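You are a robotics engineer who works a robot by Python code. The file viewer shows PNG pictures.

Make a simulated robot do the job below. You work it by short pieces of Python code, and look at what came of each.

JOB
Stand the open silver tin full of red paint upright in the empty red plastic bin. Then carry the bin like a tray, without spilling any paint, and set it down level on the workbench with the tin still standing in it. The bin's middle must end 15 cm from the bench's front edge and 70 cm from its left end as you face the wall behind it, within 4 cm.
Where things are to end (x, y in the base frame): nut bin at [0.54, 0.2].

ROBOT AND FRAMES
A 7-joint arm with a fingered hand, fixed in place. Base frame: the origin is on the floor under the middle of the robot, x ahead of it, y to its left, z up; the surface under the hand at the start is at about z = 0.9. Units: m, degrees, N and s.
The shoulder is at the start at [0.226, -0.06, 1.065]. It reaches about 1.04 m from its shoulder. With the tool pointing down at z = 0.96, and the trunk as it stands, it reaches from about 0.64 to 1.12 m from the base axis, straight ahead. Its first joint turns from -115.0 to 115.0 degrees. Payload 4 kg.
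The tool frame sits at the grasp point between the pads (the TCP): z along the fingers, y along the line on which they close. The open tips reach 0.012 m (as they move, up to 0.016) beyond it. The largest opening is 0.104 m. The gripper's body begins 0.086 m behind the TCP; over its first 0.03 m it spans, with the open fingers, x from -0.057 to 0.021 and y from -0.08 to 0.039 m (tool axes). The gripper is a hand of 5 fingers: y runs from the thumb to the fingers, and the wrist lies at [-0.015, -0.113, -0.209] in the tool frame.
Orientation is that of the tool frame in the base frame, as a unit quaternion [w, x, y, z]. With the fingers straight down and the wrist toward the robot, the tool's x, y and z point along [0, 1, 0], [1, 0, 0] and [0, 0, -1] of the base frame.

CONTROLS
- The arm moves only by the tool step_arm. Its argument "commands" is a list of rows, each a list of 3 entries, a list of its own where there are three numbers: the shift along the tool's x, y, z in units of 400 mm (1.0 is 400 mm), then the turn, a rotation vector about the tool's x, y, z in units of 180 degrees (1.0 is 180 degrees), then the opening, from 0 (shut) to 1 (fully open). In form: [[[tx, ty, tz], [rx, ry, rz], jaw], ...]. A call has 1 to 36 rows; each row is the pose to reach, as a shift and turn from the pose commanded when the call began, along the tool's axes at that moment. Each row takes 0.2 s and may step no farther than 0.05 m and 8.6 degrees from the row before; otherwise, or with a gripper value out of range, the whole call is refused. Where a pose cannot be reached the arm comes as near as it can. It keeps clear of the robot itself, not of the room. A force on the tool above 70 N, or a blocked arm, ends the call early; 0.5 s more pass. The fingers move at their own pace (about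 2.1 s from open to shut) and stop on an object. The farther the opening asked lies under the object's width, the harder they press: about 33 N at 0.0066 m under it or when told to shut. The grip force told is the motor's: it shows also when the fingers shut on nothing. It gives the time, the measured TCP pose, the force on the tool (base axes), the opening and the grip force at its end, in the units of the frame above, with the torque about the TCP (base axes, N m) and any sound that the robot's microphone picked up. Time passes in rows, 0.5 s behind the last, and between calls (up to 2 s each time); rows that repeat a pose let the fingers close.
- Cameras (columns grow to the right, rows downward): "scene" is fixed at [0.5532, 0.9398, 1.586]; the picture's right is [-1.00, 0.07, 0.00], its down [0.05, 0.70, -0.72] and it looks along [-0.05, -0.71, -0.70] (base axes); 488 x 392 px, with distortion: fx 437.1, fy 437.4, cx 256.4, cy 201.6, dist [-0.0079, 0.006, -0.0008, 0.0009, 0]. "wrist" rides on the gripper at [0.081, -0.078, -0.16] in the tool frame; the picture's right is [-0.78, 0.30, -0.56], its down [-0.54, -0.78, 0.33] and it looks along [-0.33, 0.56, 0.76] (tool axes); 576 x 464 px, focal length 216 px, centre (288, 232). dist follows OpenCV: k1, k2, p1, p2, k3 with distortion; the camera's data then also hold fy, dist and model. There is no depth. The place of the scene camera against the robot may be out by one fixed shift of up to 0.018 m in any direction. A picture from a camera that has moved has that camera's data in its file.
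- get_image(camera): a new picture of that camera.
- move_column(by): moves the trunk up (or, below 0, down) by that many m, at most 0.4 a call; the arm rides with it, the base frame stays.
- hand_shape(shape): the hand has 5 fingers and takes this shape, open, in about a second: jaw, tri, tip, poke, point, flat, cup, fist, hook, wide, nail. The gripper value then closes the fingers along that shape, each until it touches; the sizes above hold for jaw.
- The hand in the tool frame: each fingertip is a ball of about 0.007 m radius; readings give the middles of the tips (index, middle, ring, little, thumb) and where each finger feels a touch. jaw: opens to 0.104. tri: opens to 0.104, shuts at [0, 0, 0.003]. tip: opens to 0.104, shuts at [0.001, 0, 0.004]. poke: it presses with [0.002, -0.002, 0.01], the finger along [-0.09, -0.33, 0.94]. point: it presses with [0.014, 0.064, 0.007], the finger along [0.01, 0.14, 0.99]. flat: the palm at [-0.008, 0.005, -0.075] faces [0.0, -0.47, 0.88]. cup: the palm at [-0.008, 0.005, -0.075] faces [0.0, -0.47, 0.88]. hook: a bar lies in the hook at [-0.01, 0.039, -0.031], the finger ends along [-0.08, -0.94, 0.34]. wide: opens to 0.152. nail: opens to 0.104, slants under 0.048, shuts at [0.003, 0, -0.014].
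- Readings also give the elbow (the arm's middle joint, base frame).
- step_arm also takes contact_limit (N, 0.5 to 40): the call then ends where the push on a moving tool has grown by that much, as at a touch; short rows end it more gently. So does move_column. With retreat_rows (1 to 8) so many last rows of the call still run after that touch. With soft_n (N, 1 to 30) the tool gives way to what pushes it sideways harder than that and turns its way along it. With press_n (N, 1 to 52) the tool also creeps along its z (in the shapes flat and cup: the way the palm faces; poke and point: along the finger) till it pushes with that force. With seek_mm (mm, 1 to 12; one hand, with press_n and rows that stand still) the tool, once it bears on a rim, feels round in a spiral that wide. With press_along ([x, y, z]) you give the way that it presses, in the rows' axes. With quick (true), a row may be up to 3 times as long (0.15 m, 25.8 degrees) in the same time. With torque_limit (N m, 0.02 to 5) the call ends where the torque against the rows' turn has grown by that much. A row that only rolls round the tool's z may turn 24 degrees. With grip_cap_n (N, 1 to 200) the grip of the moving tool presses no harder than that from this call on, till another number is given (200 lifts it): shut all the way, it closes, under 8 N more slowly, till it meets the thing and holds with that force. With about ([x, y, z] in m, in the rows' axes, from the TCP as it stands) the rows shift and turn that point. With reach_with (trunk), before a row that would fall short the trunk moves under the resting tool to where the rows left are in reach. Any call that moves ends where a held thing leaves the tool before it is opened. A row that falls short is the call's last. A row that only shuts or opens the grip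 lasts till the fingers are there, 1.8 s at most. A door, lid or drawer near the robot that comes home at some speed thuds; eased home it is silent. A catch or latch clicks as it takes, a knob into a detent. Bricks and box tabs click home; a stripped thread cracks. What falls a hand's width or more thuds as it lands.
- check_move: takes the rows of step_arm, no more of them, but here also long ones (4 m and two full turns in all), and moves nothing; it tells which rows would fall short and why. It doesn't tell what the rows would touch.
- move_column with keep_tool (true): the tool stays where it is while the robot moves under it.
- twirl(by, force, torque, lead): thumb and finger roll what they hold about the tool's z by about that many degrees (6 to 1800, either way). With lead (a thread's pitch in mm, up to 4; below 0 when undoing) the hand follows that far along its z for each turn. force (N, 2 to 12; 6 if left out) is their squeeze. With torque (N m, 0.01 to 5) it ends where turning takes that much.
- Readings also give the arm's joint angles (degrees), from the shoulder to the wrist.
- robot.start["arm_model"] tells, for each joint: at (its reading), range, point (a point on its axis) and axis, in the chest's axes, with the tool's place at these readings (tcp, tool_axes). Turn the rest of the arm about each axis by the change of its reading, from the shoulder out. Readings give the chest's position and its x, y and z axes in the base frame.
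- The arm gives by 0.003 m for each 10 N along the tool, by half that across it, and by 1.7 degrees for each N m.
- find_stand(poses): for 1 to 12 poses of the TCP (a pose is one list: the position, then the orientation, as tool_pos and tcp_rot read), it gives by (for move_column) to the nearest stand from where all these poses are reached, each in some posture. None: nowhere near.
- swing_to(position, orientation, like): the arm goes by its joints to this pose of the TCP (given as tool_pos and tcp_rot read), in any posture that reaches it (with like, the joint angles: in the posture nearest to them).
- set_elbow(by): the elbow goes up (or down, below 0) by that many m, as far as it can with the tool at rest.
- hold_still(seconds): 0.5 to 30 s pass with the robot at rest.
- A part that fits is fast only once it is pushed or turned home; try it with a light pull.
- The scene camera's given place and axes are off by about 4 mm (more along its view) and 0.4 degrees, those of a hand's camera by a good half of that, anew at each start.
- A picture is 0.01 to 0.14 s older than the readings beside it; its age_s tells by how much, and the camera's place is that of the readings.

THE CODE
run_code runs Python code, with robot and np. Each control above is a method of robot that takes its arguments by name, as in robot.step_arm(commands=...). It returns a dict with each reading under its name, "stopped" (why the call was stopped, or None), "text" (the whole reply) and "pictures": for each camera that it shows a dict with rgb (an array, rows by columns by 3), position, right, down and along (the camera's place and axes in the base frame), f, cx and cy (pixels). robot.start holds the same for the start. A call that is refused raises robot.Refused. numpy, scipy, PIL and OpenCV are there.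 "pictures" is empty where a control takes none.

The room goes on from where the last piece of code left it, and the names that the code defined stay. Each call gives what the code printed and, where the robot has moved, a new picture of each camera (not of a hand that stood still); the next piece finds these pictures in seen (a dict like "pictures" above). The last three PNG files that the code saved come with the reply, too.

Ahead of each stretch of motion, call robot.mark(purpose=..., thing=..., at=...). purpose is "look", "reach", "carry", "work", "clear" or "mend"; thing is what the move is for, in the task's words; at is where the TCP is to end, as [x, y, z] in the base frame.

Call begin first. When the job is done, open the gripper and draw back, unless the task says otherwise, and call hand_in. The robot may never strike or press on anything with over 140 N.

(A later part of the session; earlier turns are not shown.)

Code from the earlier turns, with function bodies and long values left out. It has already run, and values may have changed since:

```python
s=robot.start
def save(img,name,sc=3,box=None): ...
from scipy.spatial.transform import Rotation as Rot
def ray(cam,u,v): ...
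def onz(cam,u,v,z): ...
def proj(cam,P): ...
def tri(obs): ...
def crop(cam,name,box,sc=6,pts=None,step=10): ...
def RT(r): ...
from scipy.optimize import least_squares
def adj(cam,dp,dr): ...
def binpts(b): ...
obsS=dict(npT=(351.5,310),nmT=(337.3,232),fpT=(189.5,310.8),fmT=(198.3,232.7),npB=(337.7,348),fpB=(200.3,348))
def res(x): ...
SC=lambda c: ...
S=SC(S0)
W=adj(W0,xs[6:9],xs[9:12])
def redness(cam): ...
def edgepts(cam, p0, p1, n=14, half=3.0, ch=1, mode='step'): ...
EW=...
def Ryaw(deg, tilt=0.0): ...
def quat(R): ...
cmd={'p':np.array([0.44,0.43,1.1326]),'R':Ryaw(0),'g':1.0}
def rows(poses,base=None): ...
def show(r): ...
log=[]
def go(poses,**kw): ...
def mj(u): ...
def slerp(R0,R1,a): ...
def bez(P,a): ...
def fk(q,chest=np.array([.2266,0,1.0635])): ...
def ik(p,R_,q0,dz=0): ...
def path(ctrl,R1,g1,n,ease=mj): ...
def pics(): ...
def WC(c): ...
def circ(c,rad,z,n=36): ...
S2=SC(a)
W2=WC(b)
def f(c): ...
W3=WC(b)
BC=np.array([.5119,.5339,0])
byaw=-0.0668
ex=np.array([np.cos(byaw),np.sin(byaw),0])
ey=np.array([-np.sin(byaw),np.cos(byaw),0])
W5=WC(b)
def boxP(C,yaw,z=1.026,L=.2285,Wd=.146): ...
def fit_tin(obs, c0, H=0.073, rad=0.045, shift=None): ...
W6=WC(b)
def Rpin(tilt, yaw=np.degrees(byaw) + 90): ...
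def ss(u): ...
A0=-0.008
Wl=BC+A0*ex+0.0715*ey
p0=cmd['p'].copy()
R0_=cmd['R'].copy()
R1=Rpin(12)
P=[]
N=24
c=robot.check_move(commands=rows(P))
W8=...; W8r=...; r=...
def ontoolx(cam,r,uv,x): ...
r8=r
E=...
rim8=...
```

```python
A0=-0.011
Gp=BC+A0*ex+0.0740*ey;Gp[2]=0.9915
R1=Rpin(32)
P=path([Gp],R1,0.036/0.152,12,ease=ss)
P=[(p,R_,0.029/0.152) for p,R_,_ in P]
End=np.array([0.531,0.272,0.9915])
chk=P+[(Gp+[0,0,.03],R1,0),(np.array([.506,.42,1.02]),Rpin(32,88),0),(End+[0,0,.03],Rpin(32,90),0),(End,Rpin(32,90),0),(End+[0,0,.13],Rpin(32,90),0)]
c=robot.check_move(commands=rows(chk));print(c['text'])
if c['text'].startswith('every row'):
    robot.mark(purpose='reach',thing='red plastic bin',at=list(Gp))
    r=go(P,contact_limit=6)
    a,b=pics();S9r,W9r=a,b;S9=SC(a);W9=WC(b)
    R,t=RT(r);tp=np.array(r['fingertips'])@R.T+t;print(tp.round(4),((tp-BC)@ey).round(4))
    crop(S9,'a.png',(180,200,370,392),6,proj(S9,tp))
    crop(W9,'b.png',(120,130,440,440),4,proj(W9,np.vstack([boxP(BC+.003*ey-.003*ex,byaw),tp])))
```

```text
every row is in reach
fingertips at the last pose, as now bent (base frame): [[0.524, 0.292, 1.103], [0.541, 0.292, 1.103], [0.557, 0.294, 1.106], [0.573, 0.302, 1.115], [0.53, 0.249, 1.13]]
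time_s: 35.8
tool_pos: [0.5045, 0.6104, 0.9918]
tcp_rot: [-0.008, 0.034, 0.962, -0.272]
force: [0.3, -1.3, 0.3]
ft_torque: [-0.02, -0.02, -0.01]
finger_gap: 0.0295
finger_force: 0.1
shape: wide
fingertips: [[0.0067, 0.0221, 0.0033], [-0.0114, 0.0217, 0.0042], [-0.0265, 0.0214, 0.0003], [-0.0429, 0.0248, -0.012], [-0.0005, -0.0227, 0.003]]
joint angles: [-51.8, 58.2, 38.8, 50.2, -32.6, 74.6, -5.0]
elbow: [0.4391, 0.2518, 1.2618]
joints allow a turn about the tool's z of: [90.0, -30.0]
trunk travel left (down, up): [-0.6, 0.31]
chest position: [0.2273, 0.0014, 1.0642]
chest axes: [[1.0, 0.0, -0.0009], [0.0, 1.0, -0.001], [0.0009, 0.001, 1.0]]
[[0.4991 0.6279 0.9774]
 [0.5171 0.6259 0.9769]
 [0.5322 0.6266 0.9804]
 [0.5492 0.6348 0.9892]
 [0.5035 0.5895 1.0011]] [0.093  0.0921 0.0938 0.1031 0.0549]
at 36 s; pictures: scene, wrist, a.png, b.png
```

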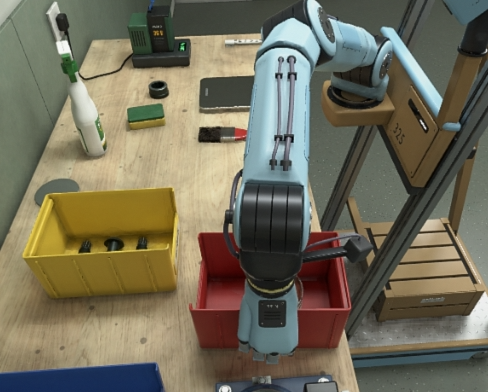

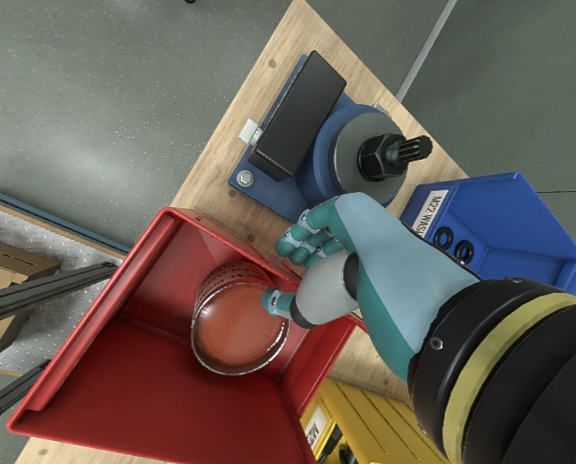

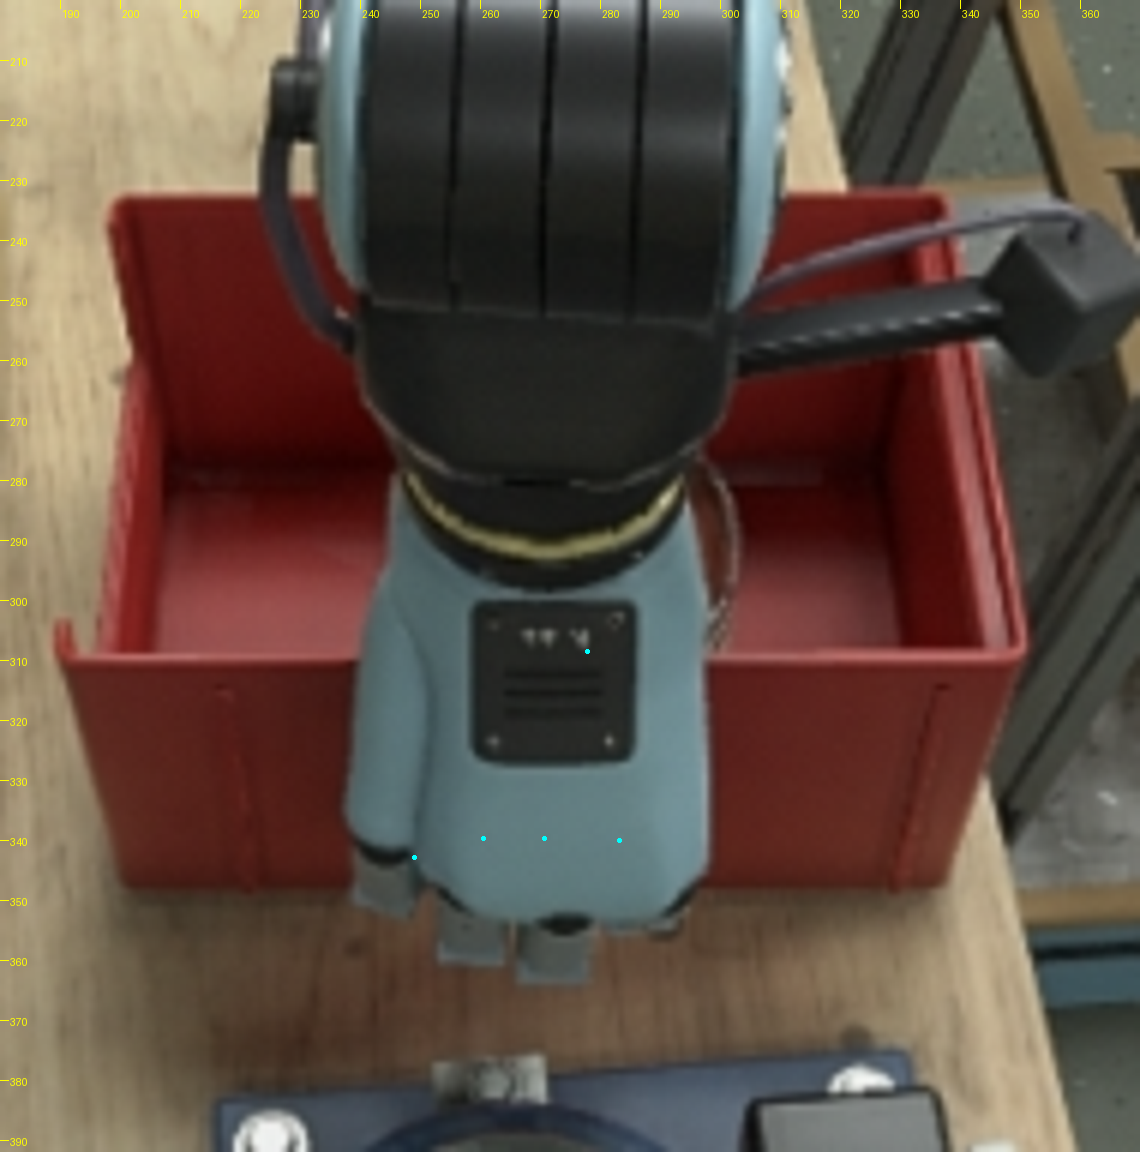

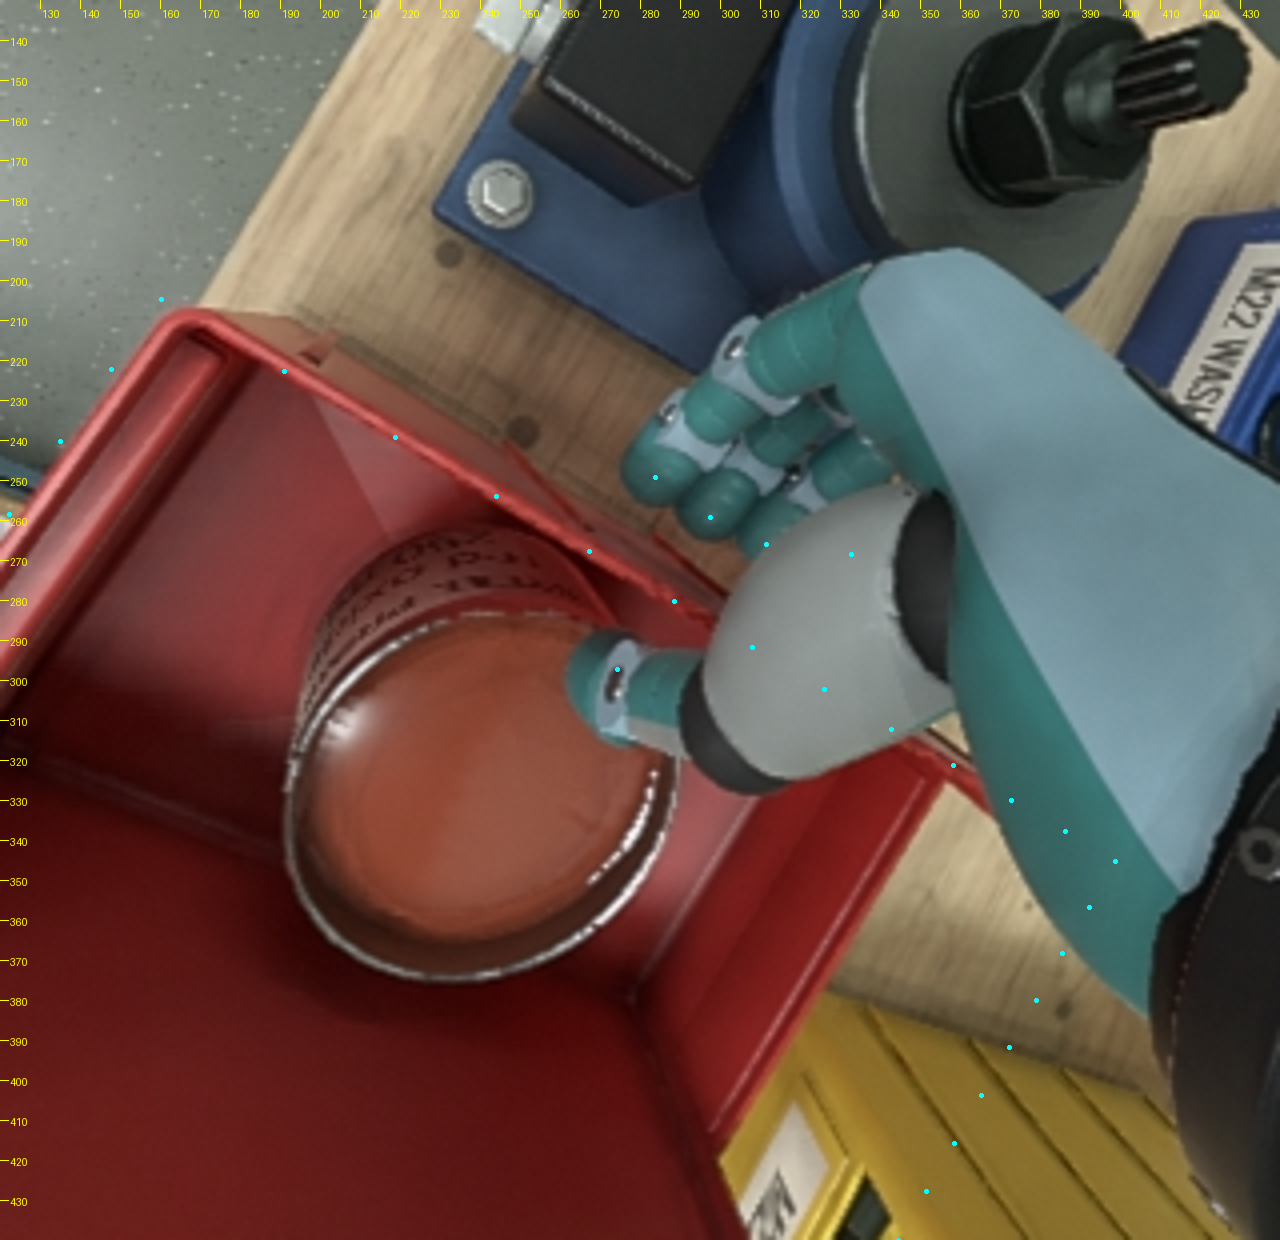

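```python
rim9=[(192,335),(194.5,316),(204,301),(222,286.8),(243,282.8),(257,283.5),(289,322),(285,341),(268,361),(250,371.7),(232,374.3),(210,369),(197,356)]
Pp=np.array([onz(W9,*uv,.9785) for uv in rim9])[:,:2]
f_=least_squares(lambda c:np.linalg.norm(Pp-c[:2],axis=1)-c[2],[*Pp.mean(0),.04]);c_=np.r_[f_.x[:2],0]
print('tin',f_.x.round(4),'a,b',round((c_-BC)@ex,4),round((c_-BC)@ey,4),'tcp a',round((t-BC)@ex,4))
Gp=Gp+0.003*ex-0.0005*ey
P=[(Gp,R1,w/0.152) for w in(0.023,0.018,0.013,0.008,0.004,0,0,0,0)]
r=go(P,grip_cap_n=200)
a,b=pics();S10r,W10r=a,b;S10=SC(a);W10=WC(b);r10=r
R,t=RT(r);tp=np.array(r['fingertips'])@R.T+t;print(tp.round(4),((tp-BC)@ey).round(4))
crop(S10,'a.png',(180,200,370,392),6,proj(S10,boxP(BC,byaw)))
crop(W10,'b.png',(200,180,380,380),6,proj(W10,tp))
```

```text
tin [0.5023 0.5457 0.045 ] a,b -0.0104 0.0111 tcp a -0.0125
time_s: 38.8
tool_pos: [0.5081, 0.6104, 0.9909]
tcp_rot: [-0.008, 0.031, 0.965, -0.261]
force: [-2.1, 1.8, 0.0]
mean force: [-0.2, 0.13, 0.39]
ft_torque: [0.61, 0.08, 0.17]
finger_gap: 0.011
finger_force: 33.4
shape: wide
fingertips: [[0.0083, 0.0093, 0.0026], [-0.0122, 0.0108, 0.0028], [-0.0266, 0.0091, -0.0009], [-0.0431, 0.0097, -0.0121], [0.0013, -0.0061, 0.0002]]
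touch: [[0.0087, 0.0053, 0.0039], [-0.0159, 0.0085, 0.0107], [-0.028, 0.0046, 0.0036], -, [0.0011, -0.0111, -0.025]]
joint angles: [-51.1, 57.8, 39.2, 51.2, -32.4, 73.1, -5.3]
elbow: [0.4424, 0.248, 1.2637]
joints allow a turn about the tool's z of: [90.0, -30.0]
trunk travel left (down, up): [-0.6, 0.31]
chest position: [0.2272, 0.0014, 1.0642]
chest axes: [[1.0, 0.0, -0.0008], [0.0, 1.0, -0.001], [0.0008, 0.001, 1.0]]
[[0.5003 0.6176 0.984 ]
 [0.5208 0.6175 0.983 ]
 [0.5352 0.617  0.9871]
 [0.552  0.6221 0.9965]
 [0.5065 0.6051 0.9938]] [0.0828 0.084  0.0845 0.0907 0.0707]
at 39 s; pictures: scene, wrist, a.png, b.png
```

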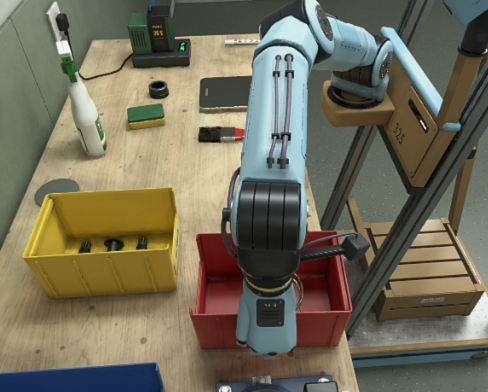

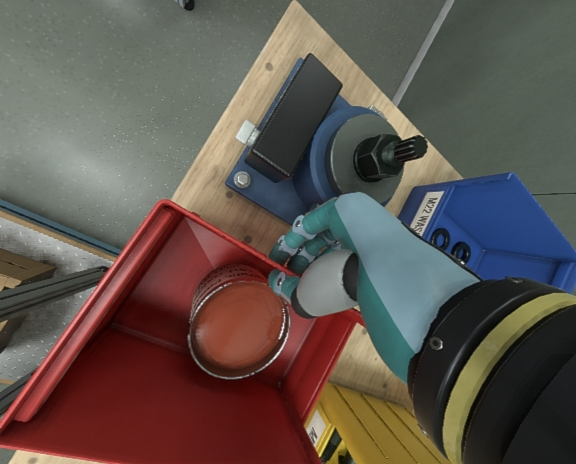

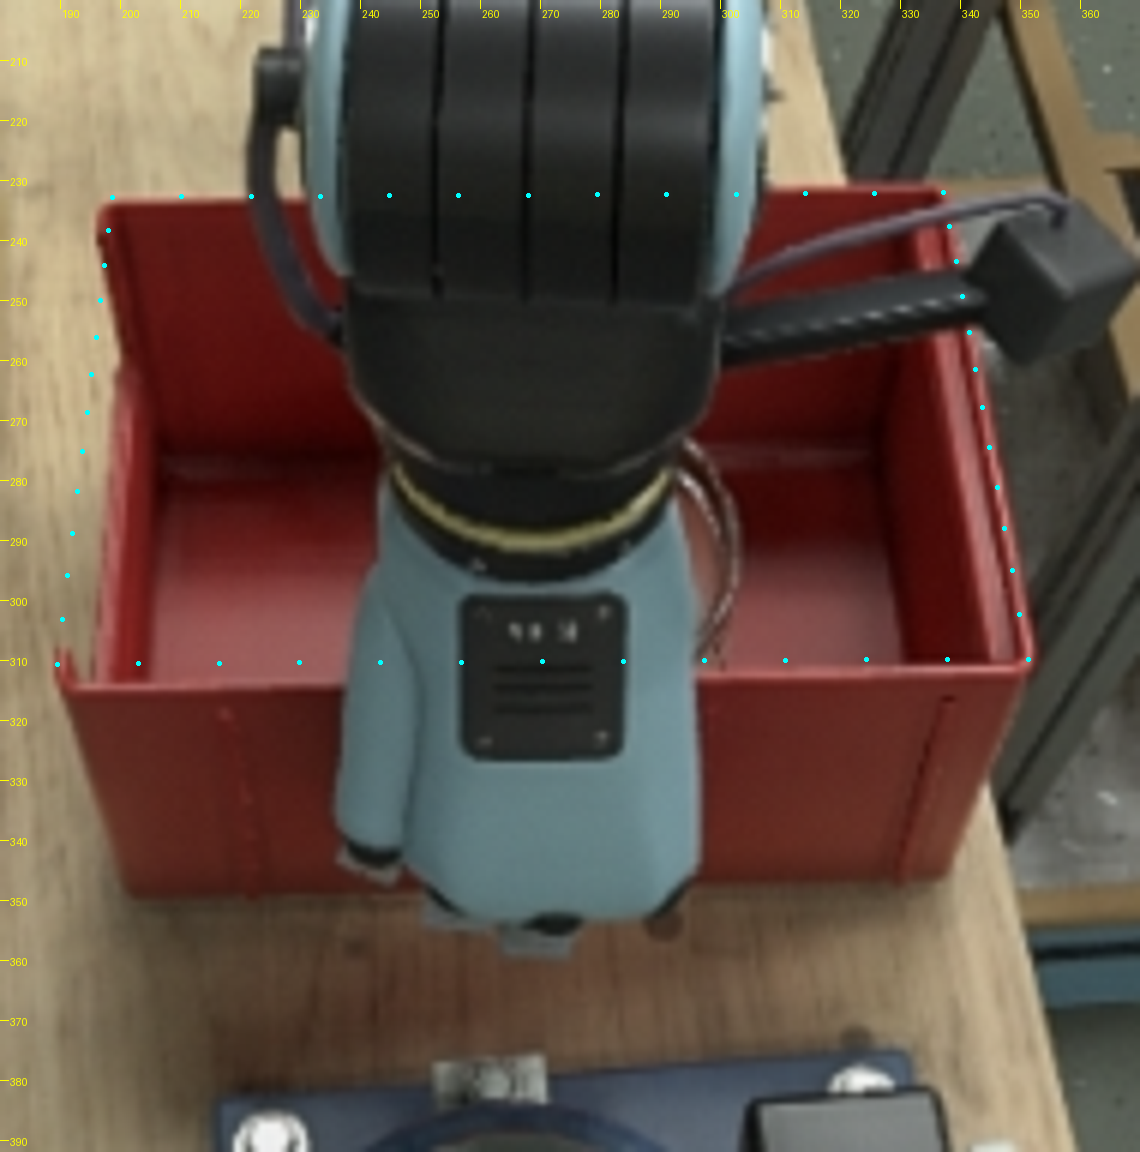

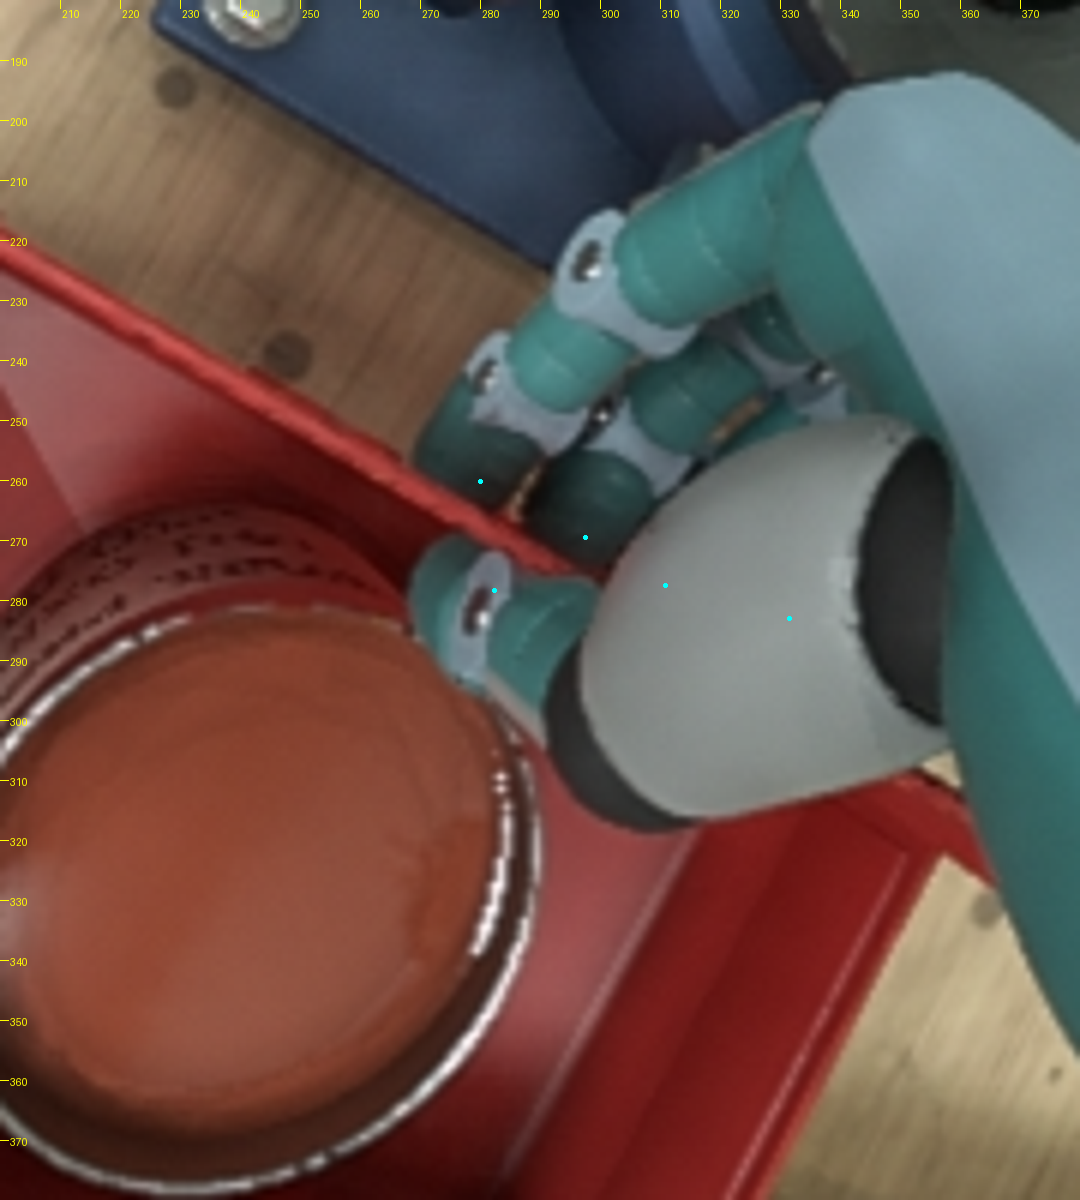

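```python
L_,W_,H_=.2285,.146,.1245
MOD=dict(npT=(-L_/2,W_/2,H_),nmT=(-L_/2,-W_/2,H_),fpT=(L_/2,W_/2,H_),fmT=(L_/2,-W_/2,H_),npB=(-.1125,.0665,0),fpB=(.1125,.0665,0),nmB=(-.1125,-.0665,0),fmB=(.1125,-.0665,0))
def fitbin(obs,x0):
    def f(x):
        Rb=Rot.from_euler('xyz',x[3:6]).as_matrix()
        return np.concatenate([proj(c_,Rb@np.array(MOD[k])+x[:3])[0]-uv for c_,k,uv in obs])
    o=least_squares(f,x0);print('pos',o.x[:3].round(4),'roll,pitch,yaw',np.degrees(o.x[3:]).round(2),'rms',np.sqrt((o.fun**2).mean()).round(2));return o.x
xb0=np.r_[.5119,.5339,.9015,0,0,byaw]
fitbin([(S,k,uv) for k,uv in obsS.items()],xb0)
xb=fitbin([(S10,k,uv) for k,uv in dict(npT=(352.3,312),fpT=(190,315.7),nmT=(336.7,230.2),fmT=(196.3,233.6),npB=(338.3,346.5),fpB=(201,350)).items()],xb0)
# tin rim as a level gauge in the wrist view
def rimfit(cam,pts,c0,rad=.045):
    ang=np.linspace(0,2*np.pi,1440,endpoint=False);U=np.c_[np.cos(ang),np.sin(ang),0*ang]
    def f(x):
        q=proj(cam,U*rad@Rot.from_rotvec([x[3],x[4],0]).as_matrix().T+x[:3]);out=[]
        for p in pts:
            d=q-p;i=np.argmin((d**2).sum(1));tg=q[(i+1)%1440]-q[i-1];tg/=np.linalg.norm(tg);out.append(d[i,0]*tg[1]-d[i,1]*tg[0])
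        return out
    o=least_squares(f,np.r_[c0,0,0],x_scale=[.001]*3+[.01]*2);print(o.x[:3].round(4),np.degrees(o.x[3:]).round(1));return o.x
crop(W10,'a.png',(0,180,400,464),4)
crop(W9,'b.png',(0,180,400,464),4)
```

```text
pos [0.5119 0.5336 0.9016] roll,pitch,yaw [-0.22  0.02 -3.86] rms 0.32
pos [0.5121 0.534  0.9052] roll,pitch,yaw [-2.64  0.22 -2.62] rms 0.44
at 39 s; pictures: a.png, b.png
```

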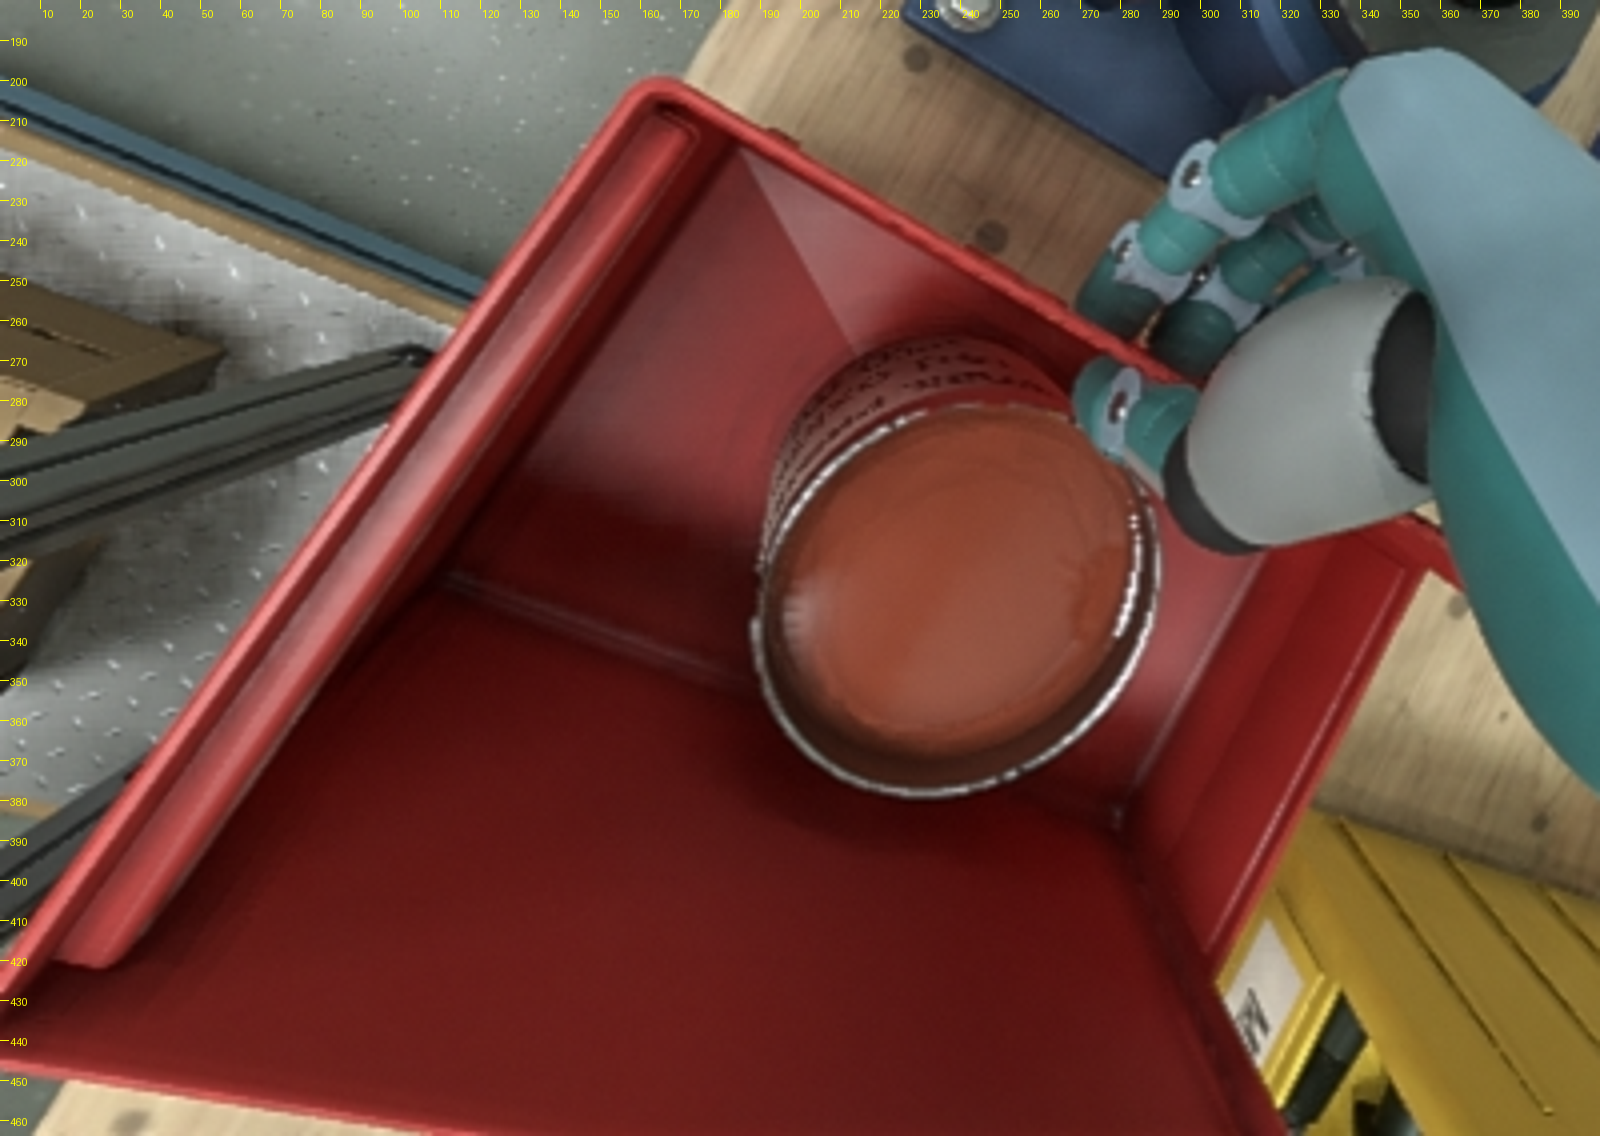

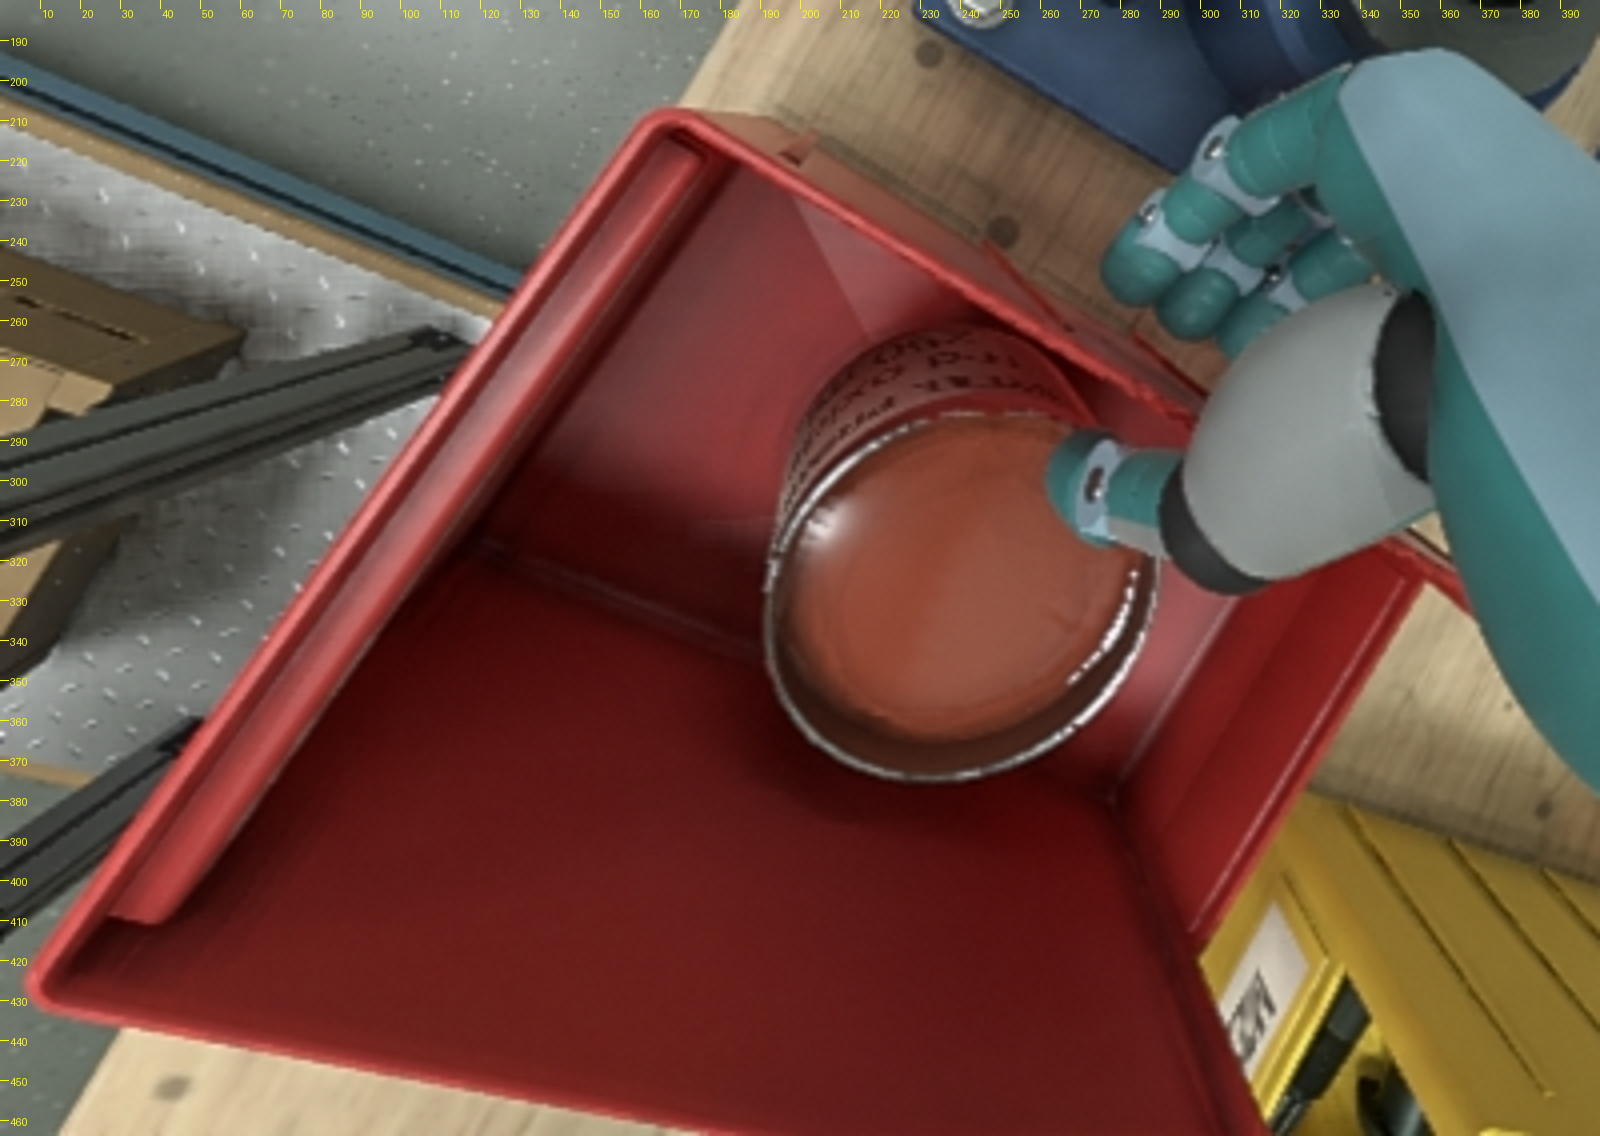

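```python
robot.mark(purpose='carry',thing='red plastic bin with the tin',at=[0.532,0.275,0.992])
P=path([Gp+[0,-0.002,0.026]],Rpin(30),0,10);P+=[P[-1]]*2
r=go(P)
a,b=pics();S11r,W11r=a,b;S11=SC(a);W11=WC(b);r11=r
crop(S11,'a.png',(180,200,370,392),6)
crop(W11,'b.png',(0,180,400,464),4)
```

```text
time_s: 42.0
tool_pos: [0.5068, 0.6075, 1.0151]
tcp_rot: [-0.006, 0.033, 0.966, -0.258]
force: [-0.5, 0.4, -9.0]
mean force: [-0.25, -0.13, -9.13]
ft_torque: [0.66, -0.05, -0.02]
finger_gap: 0.0108
finger_force: 33.3
shape: wide
fingertips: [[0.0067, 0.009, 0.0022], [-0.0107, 0.0114, 0.0033], [-0.0281, 0.0078, -0.0005], [-0.0431, 0.0097, -0.0121], [0.002, -0.0058, -0.0003]]
touch: [[0.0071, 0.006, 0.0049], [-0.0061, 0.0069, 0.0091], [-0.0275, 0.0037, 0.0015], -, [0.0006, -0.0116, -0.0251]]
joint angles: [-50.8, 55.8, 39.4, 51.3, -31.7, 74.3, -5.4]
elbow: [0.4398, 0.2414, 1.2787]
joints allow a turn about the tool's z of: [90.0, -40.0]
trunk travel left (down, up): [-0.6, 0.31]
chest position: [0.2275, 0.0016, 1.0641]
chest axes: [[1.0, 0.0, -0.0011], [0.0, 1.0, -0.0012], [0.0011, 0.0012, 1.0]]
at 42 s; pictures: scene, wrist, a.png, b.png
```

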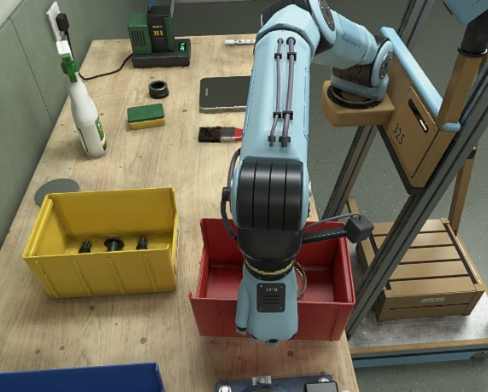

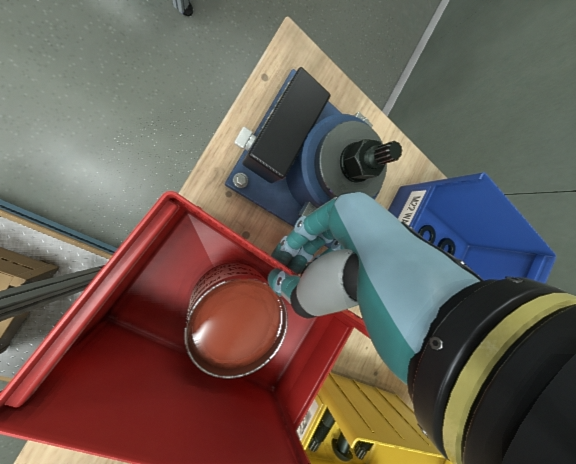

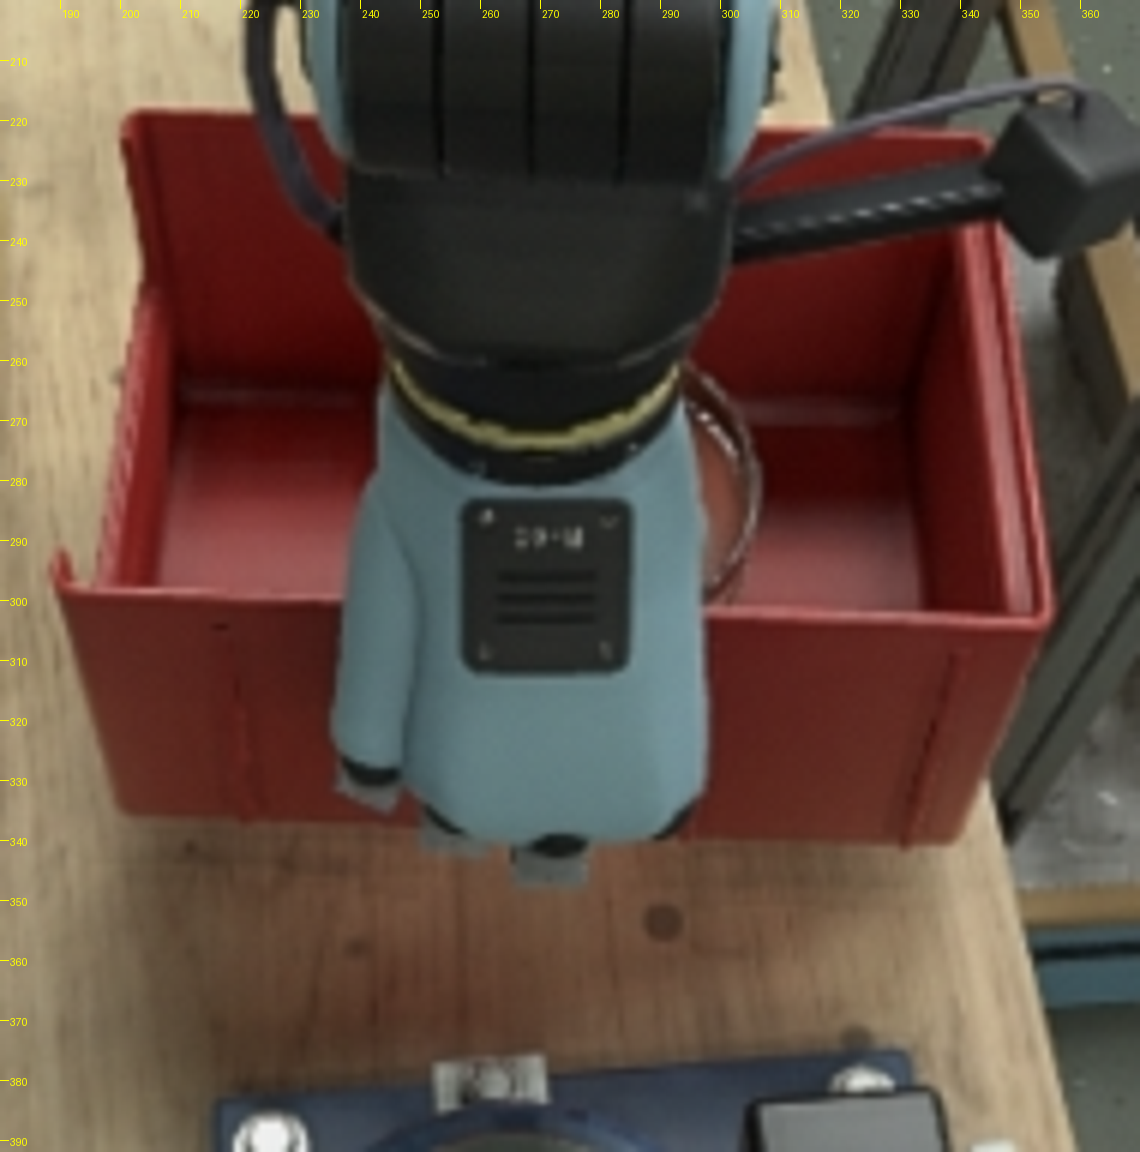

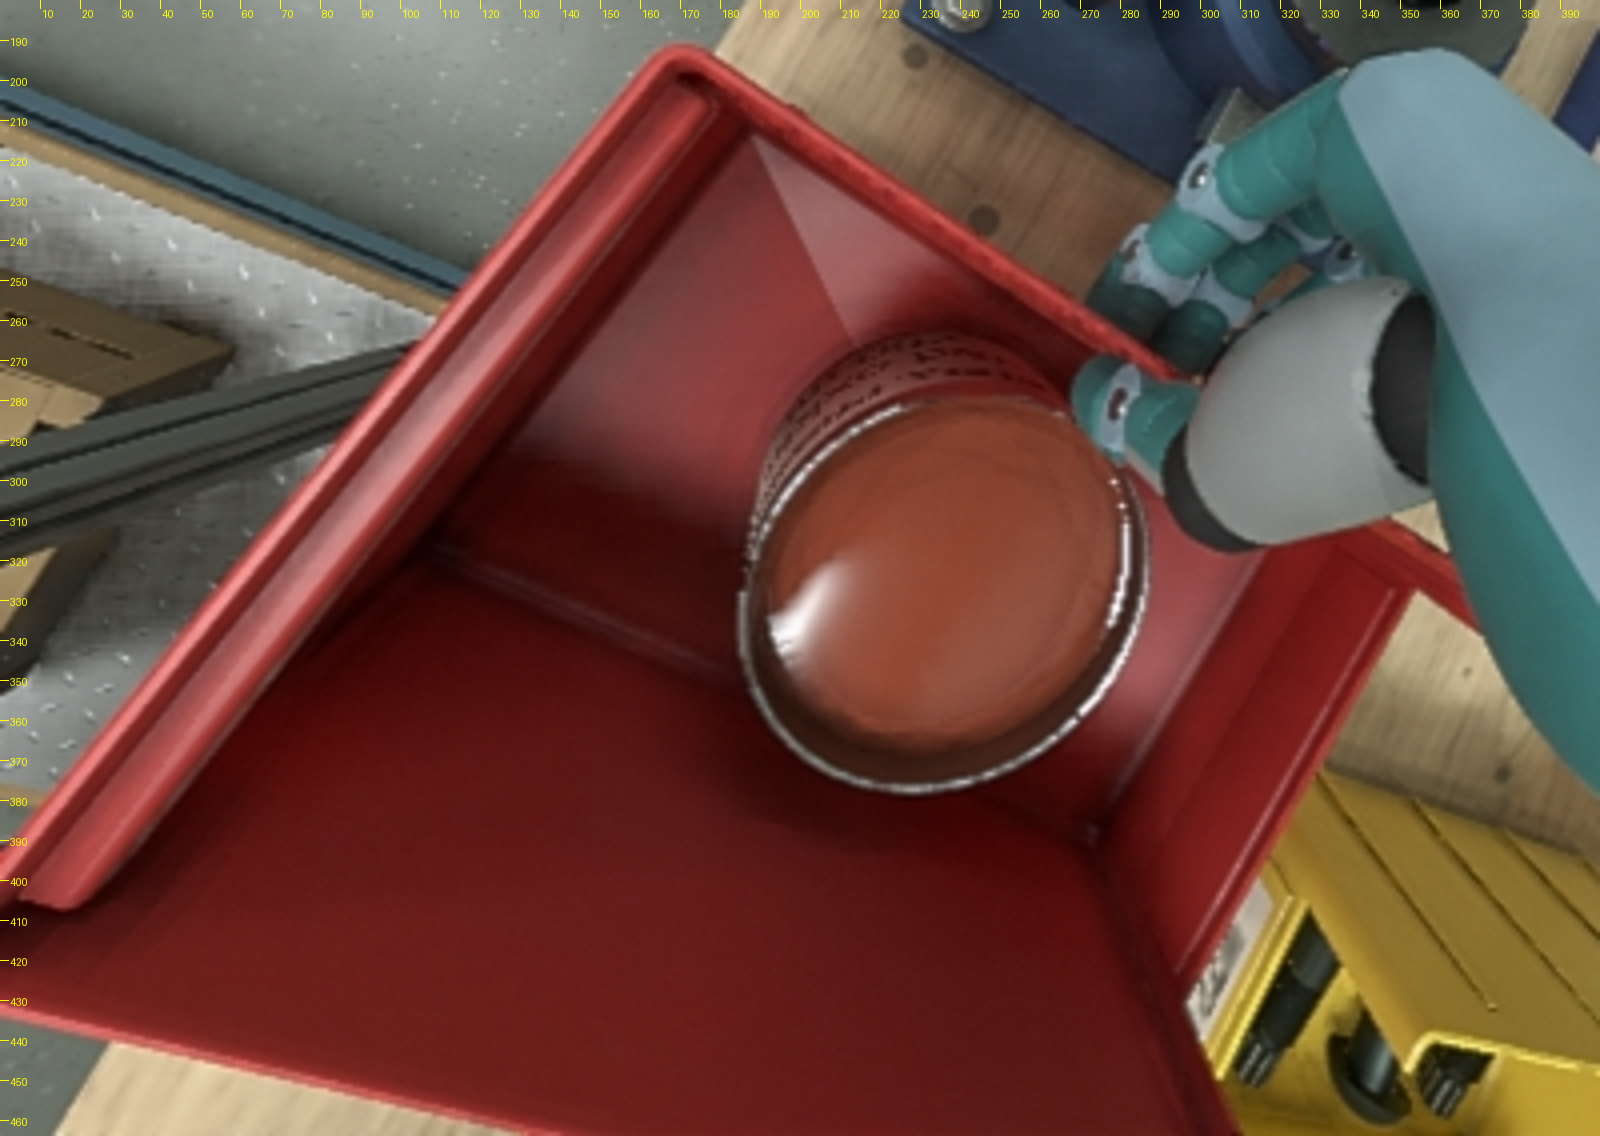

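```python
xb=fitbin([(S11,k,uv) for k,uv in dict(npT=(356,304),fpT=(189,299.3),nmT=(344,222.2),fmT=(200.3,218.2),npB=(340,340.7),fpB=(199.5,335.7)).items()],xb0)
R,t=RT(r11)
print('bin centre rel TCP',(xb[:3]-t).round(4))
print('COM offset from torque', np.array(r11['ft_torque'])[[1,0]]/9.1*np.array([1,-1]))
# yellow bin front from several views
print('yellow near+y bottom',onz(S,177,290.5,.9015).round(3),'near-y bottom',onz(W2,85,262,.9015).round(3),'near-y top',tri([(S,173.5,187.3),(W2,55,227)]))
print('brush',[onz(S2,*uv,.905).round(3) for uv in[(198.5,142.3),(221,142),(240,139),(285,137.5)]])
```

```text
pos [0.5091 0.5302 0.9299] roll,pitch,yaw [-2.66 -0.79 -5.56] rms 0.35
bin centre rel TCP [ 0.0023 -0.0773 -0.0852]
COM offset from torque [-0.00549451 -0.07252747]
yellow near+y bottom [0.672 0.478 0.902] near-y bottom [0.677 0.34  0.902] near-y top (array([0.67141534, 0.33415314, 1.02199366]), [np.float64(0.0008), np.float64(0.0008)])
brush [array([0.643, 0.042, 0.905]), array([0.586, 0.045, 0.905]), array([0.538, 0.037, 0.905]), array([0.424, 0.039, 0.905])]
at 42 s; pictures: none, as the robot has not moved
```

```python
Rb=Rot.from_euler('xyz',xb[3:]-np.radians([-0.22,0.02,0])).as_matrix()
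dR=Rot.from_euler('xyz',np.radians([-0.3,0,0])).as_matrix()@Rb.T
rel=dR@(xb[:3]-t)
Rend=dR@cmd['R']
goal=np.array([0.538,0.198,0.9015])
Tend=goal-rel;print(Tend)
p0=cmd['p'].copy();R0_=cmd['R'].copy()
robot.mark(purpose='carry',thing='red plastic bin with the tin',at=list(Tend))
P=path([[p0[0],0.42,1.022],[p0[0]+0.002,0.30,1.026],Tend+[0,0,0.012]],Rend,0,26)
# level early, square up over the whole way
Rlev=Rot.from_euler('z',xb[5]).as_matrix()@Rend
P=[(p,Rot.from_euler('z',-xb[5]*mj((i+1)/26)).as_matrix()@slerp(R0_,Rlev,ss((i+1)/10)),0) for i,(p,_,_) in enumerate(P)]
Rrel=R0_.T@Rb;prel=R0_.T@(xb[:3]-t)
for p,R_,_ in P[1::3]:
    Cn=np.array([R_@Rrel@np.array(MOD[k])+p+R_@prel for k in MOD])
    print(p.round(3),'xmax',Cn[:,0].max().round(3),'xmin',Cn[:,0].min().round(3),'y',Cn[:,1].min().round(3),Cn[:,1].max().round(3),'zmin',Cn[:,2].min().round(3),np.degrees(Rot.from_matrix(R_@Rrel).as_euler('xyz')).round(1))
c=robot.check_move(commands=rows(P));print(c['text'])
if c['text'].startswith('every row'):
    r=go(P)
    a,b=pics();S12r,W12r=a,b;S12=SC(a);W12=WC(b);r12=r
    crop(S12,'a.png',(170,90,330,230),8)
    crop(W12,'b.png',(0,180,400,464),4)
```

```text
[0.52944732 0.27142845 0.98961803]
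[0.509 0.604 1.018] xmax 0.631 xmin 0.389 y 0.449 0.616 zmin 0.928 [-2.2 -0.7 -5.5]
[0.509 0.588 1.018] xmax 0.631 xmin 0.39 y 0.432 0.599 zmin 0.929 [-1.4 -0.4 -5.3]
[0.509 0.547 1.019] xmax 0.631 xmin 0.392 y 0.392 0.556 zmin 0.93 [-0.5 -0.1 -4.6]
[0.509 0.484 1.02 ] xmax 0.632 xmin 0.395 y 0.331 0.491 zmin 0.932 [-0.3  0.  -3.6]
[0.511 0.412 1.021] xmax 0.634 xmin 0.399 y 0.261 0.416 zmin 0.932 [-0.3  0.  -2.4]
[0.514 0.344 1.019] xmax 0.637 xmin 0.406 y 0.196 0.347 zmin 0.93 [-0.3  0.  -1.3]
[0.521 0.296 1.012] xmax 0.644 xmin 0.414 y 0.149 0.297 zmin 0.924 [-0.3  0.  -0.5]
[0.528 0.275 1.004] xmax 0.65 xmin 0.422 y 0.129 0.275 zmin 0.916 [-0.3  0.  -0.1]
[0.529 0.271 1.002] xmax 0.652 xmin 0.424 y 0.126 0.272 zmin 0.913 [-0.3  0.  -0. ]
every row is in reach
fingertips at the last pose, as now bent (base frame): [[0.522, 0.279, 0.993], [0.538, 0.281, 0.992], [0.557, 0.28, 0.995], [0.571, 0.288, 1.005], [0.527, 0.267, 1.002]]
time_s: 47.5
tool_pos: [0.5288, 0.2716, 0.9994]
tcp_rot: [-0.002, -0.014, 0.972, -0.236]
force: [0.2, 0.3, -8.8]
ft_torque: [0.59, -0.03, 0.02]
finger_gap: 0.0106
finger_force: 32.8
shape: wide
fingertips: [[0.0055, 0.0083, 0.0014], [-0.0112, 0.0103, 0.0016], [-0.0268, 0.0071, 0.0002], [-0.0431, 0.0097, -0.0121], [0.0009, -0.0067, 0.0003]]
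touch: [[0.0073, 0.0063, 0.0053], [-0.0068, 0.0068, 0.0091], [-0.0277, 0.0034, 0.0021], -, [0.0013, -0.0129, -0.0253]]
joint angles: [-0.8, 23.8, 55.1, 117.0, -19.0, 43.1, -25.9]
elbow: [0.4175, -0.0229, 1.4435]
joints allow a turn about the tool's z of: [240.0, -160.0]
trunk travel left (down, up): [-0.6, 0.31]
chest position: [0.2275, 0.0007, 1.0643]
chest axes: [[1.0, 0.0, -0.0011], [0.0, 1.0, -0.0003], [0.0011, 0.0003, 1.0]]
at 48 s; pictures: scene, wrist, a.png, b.png
```

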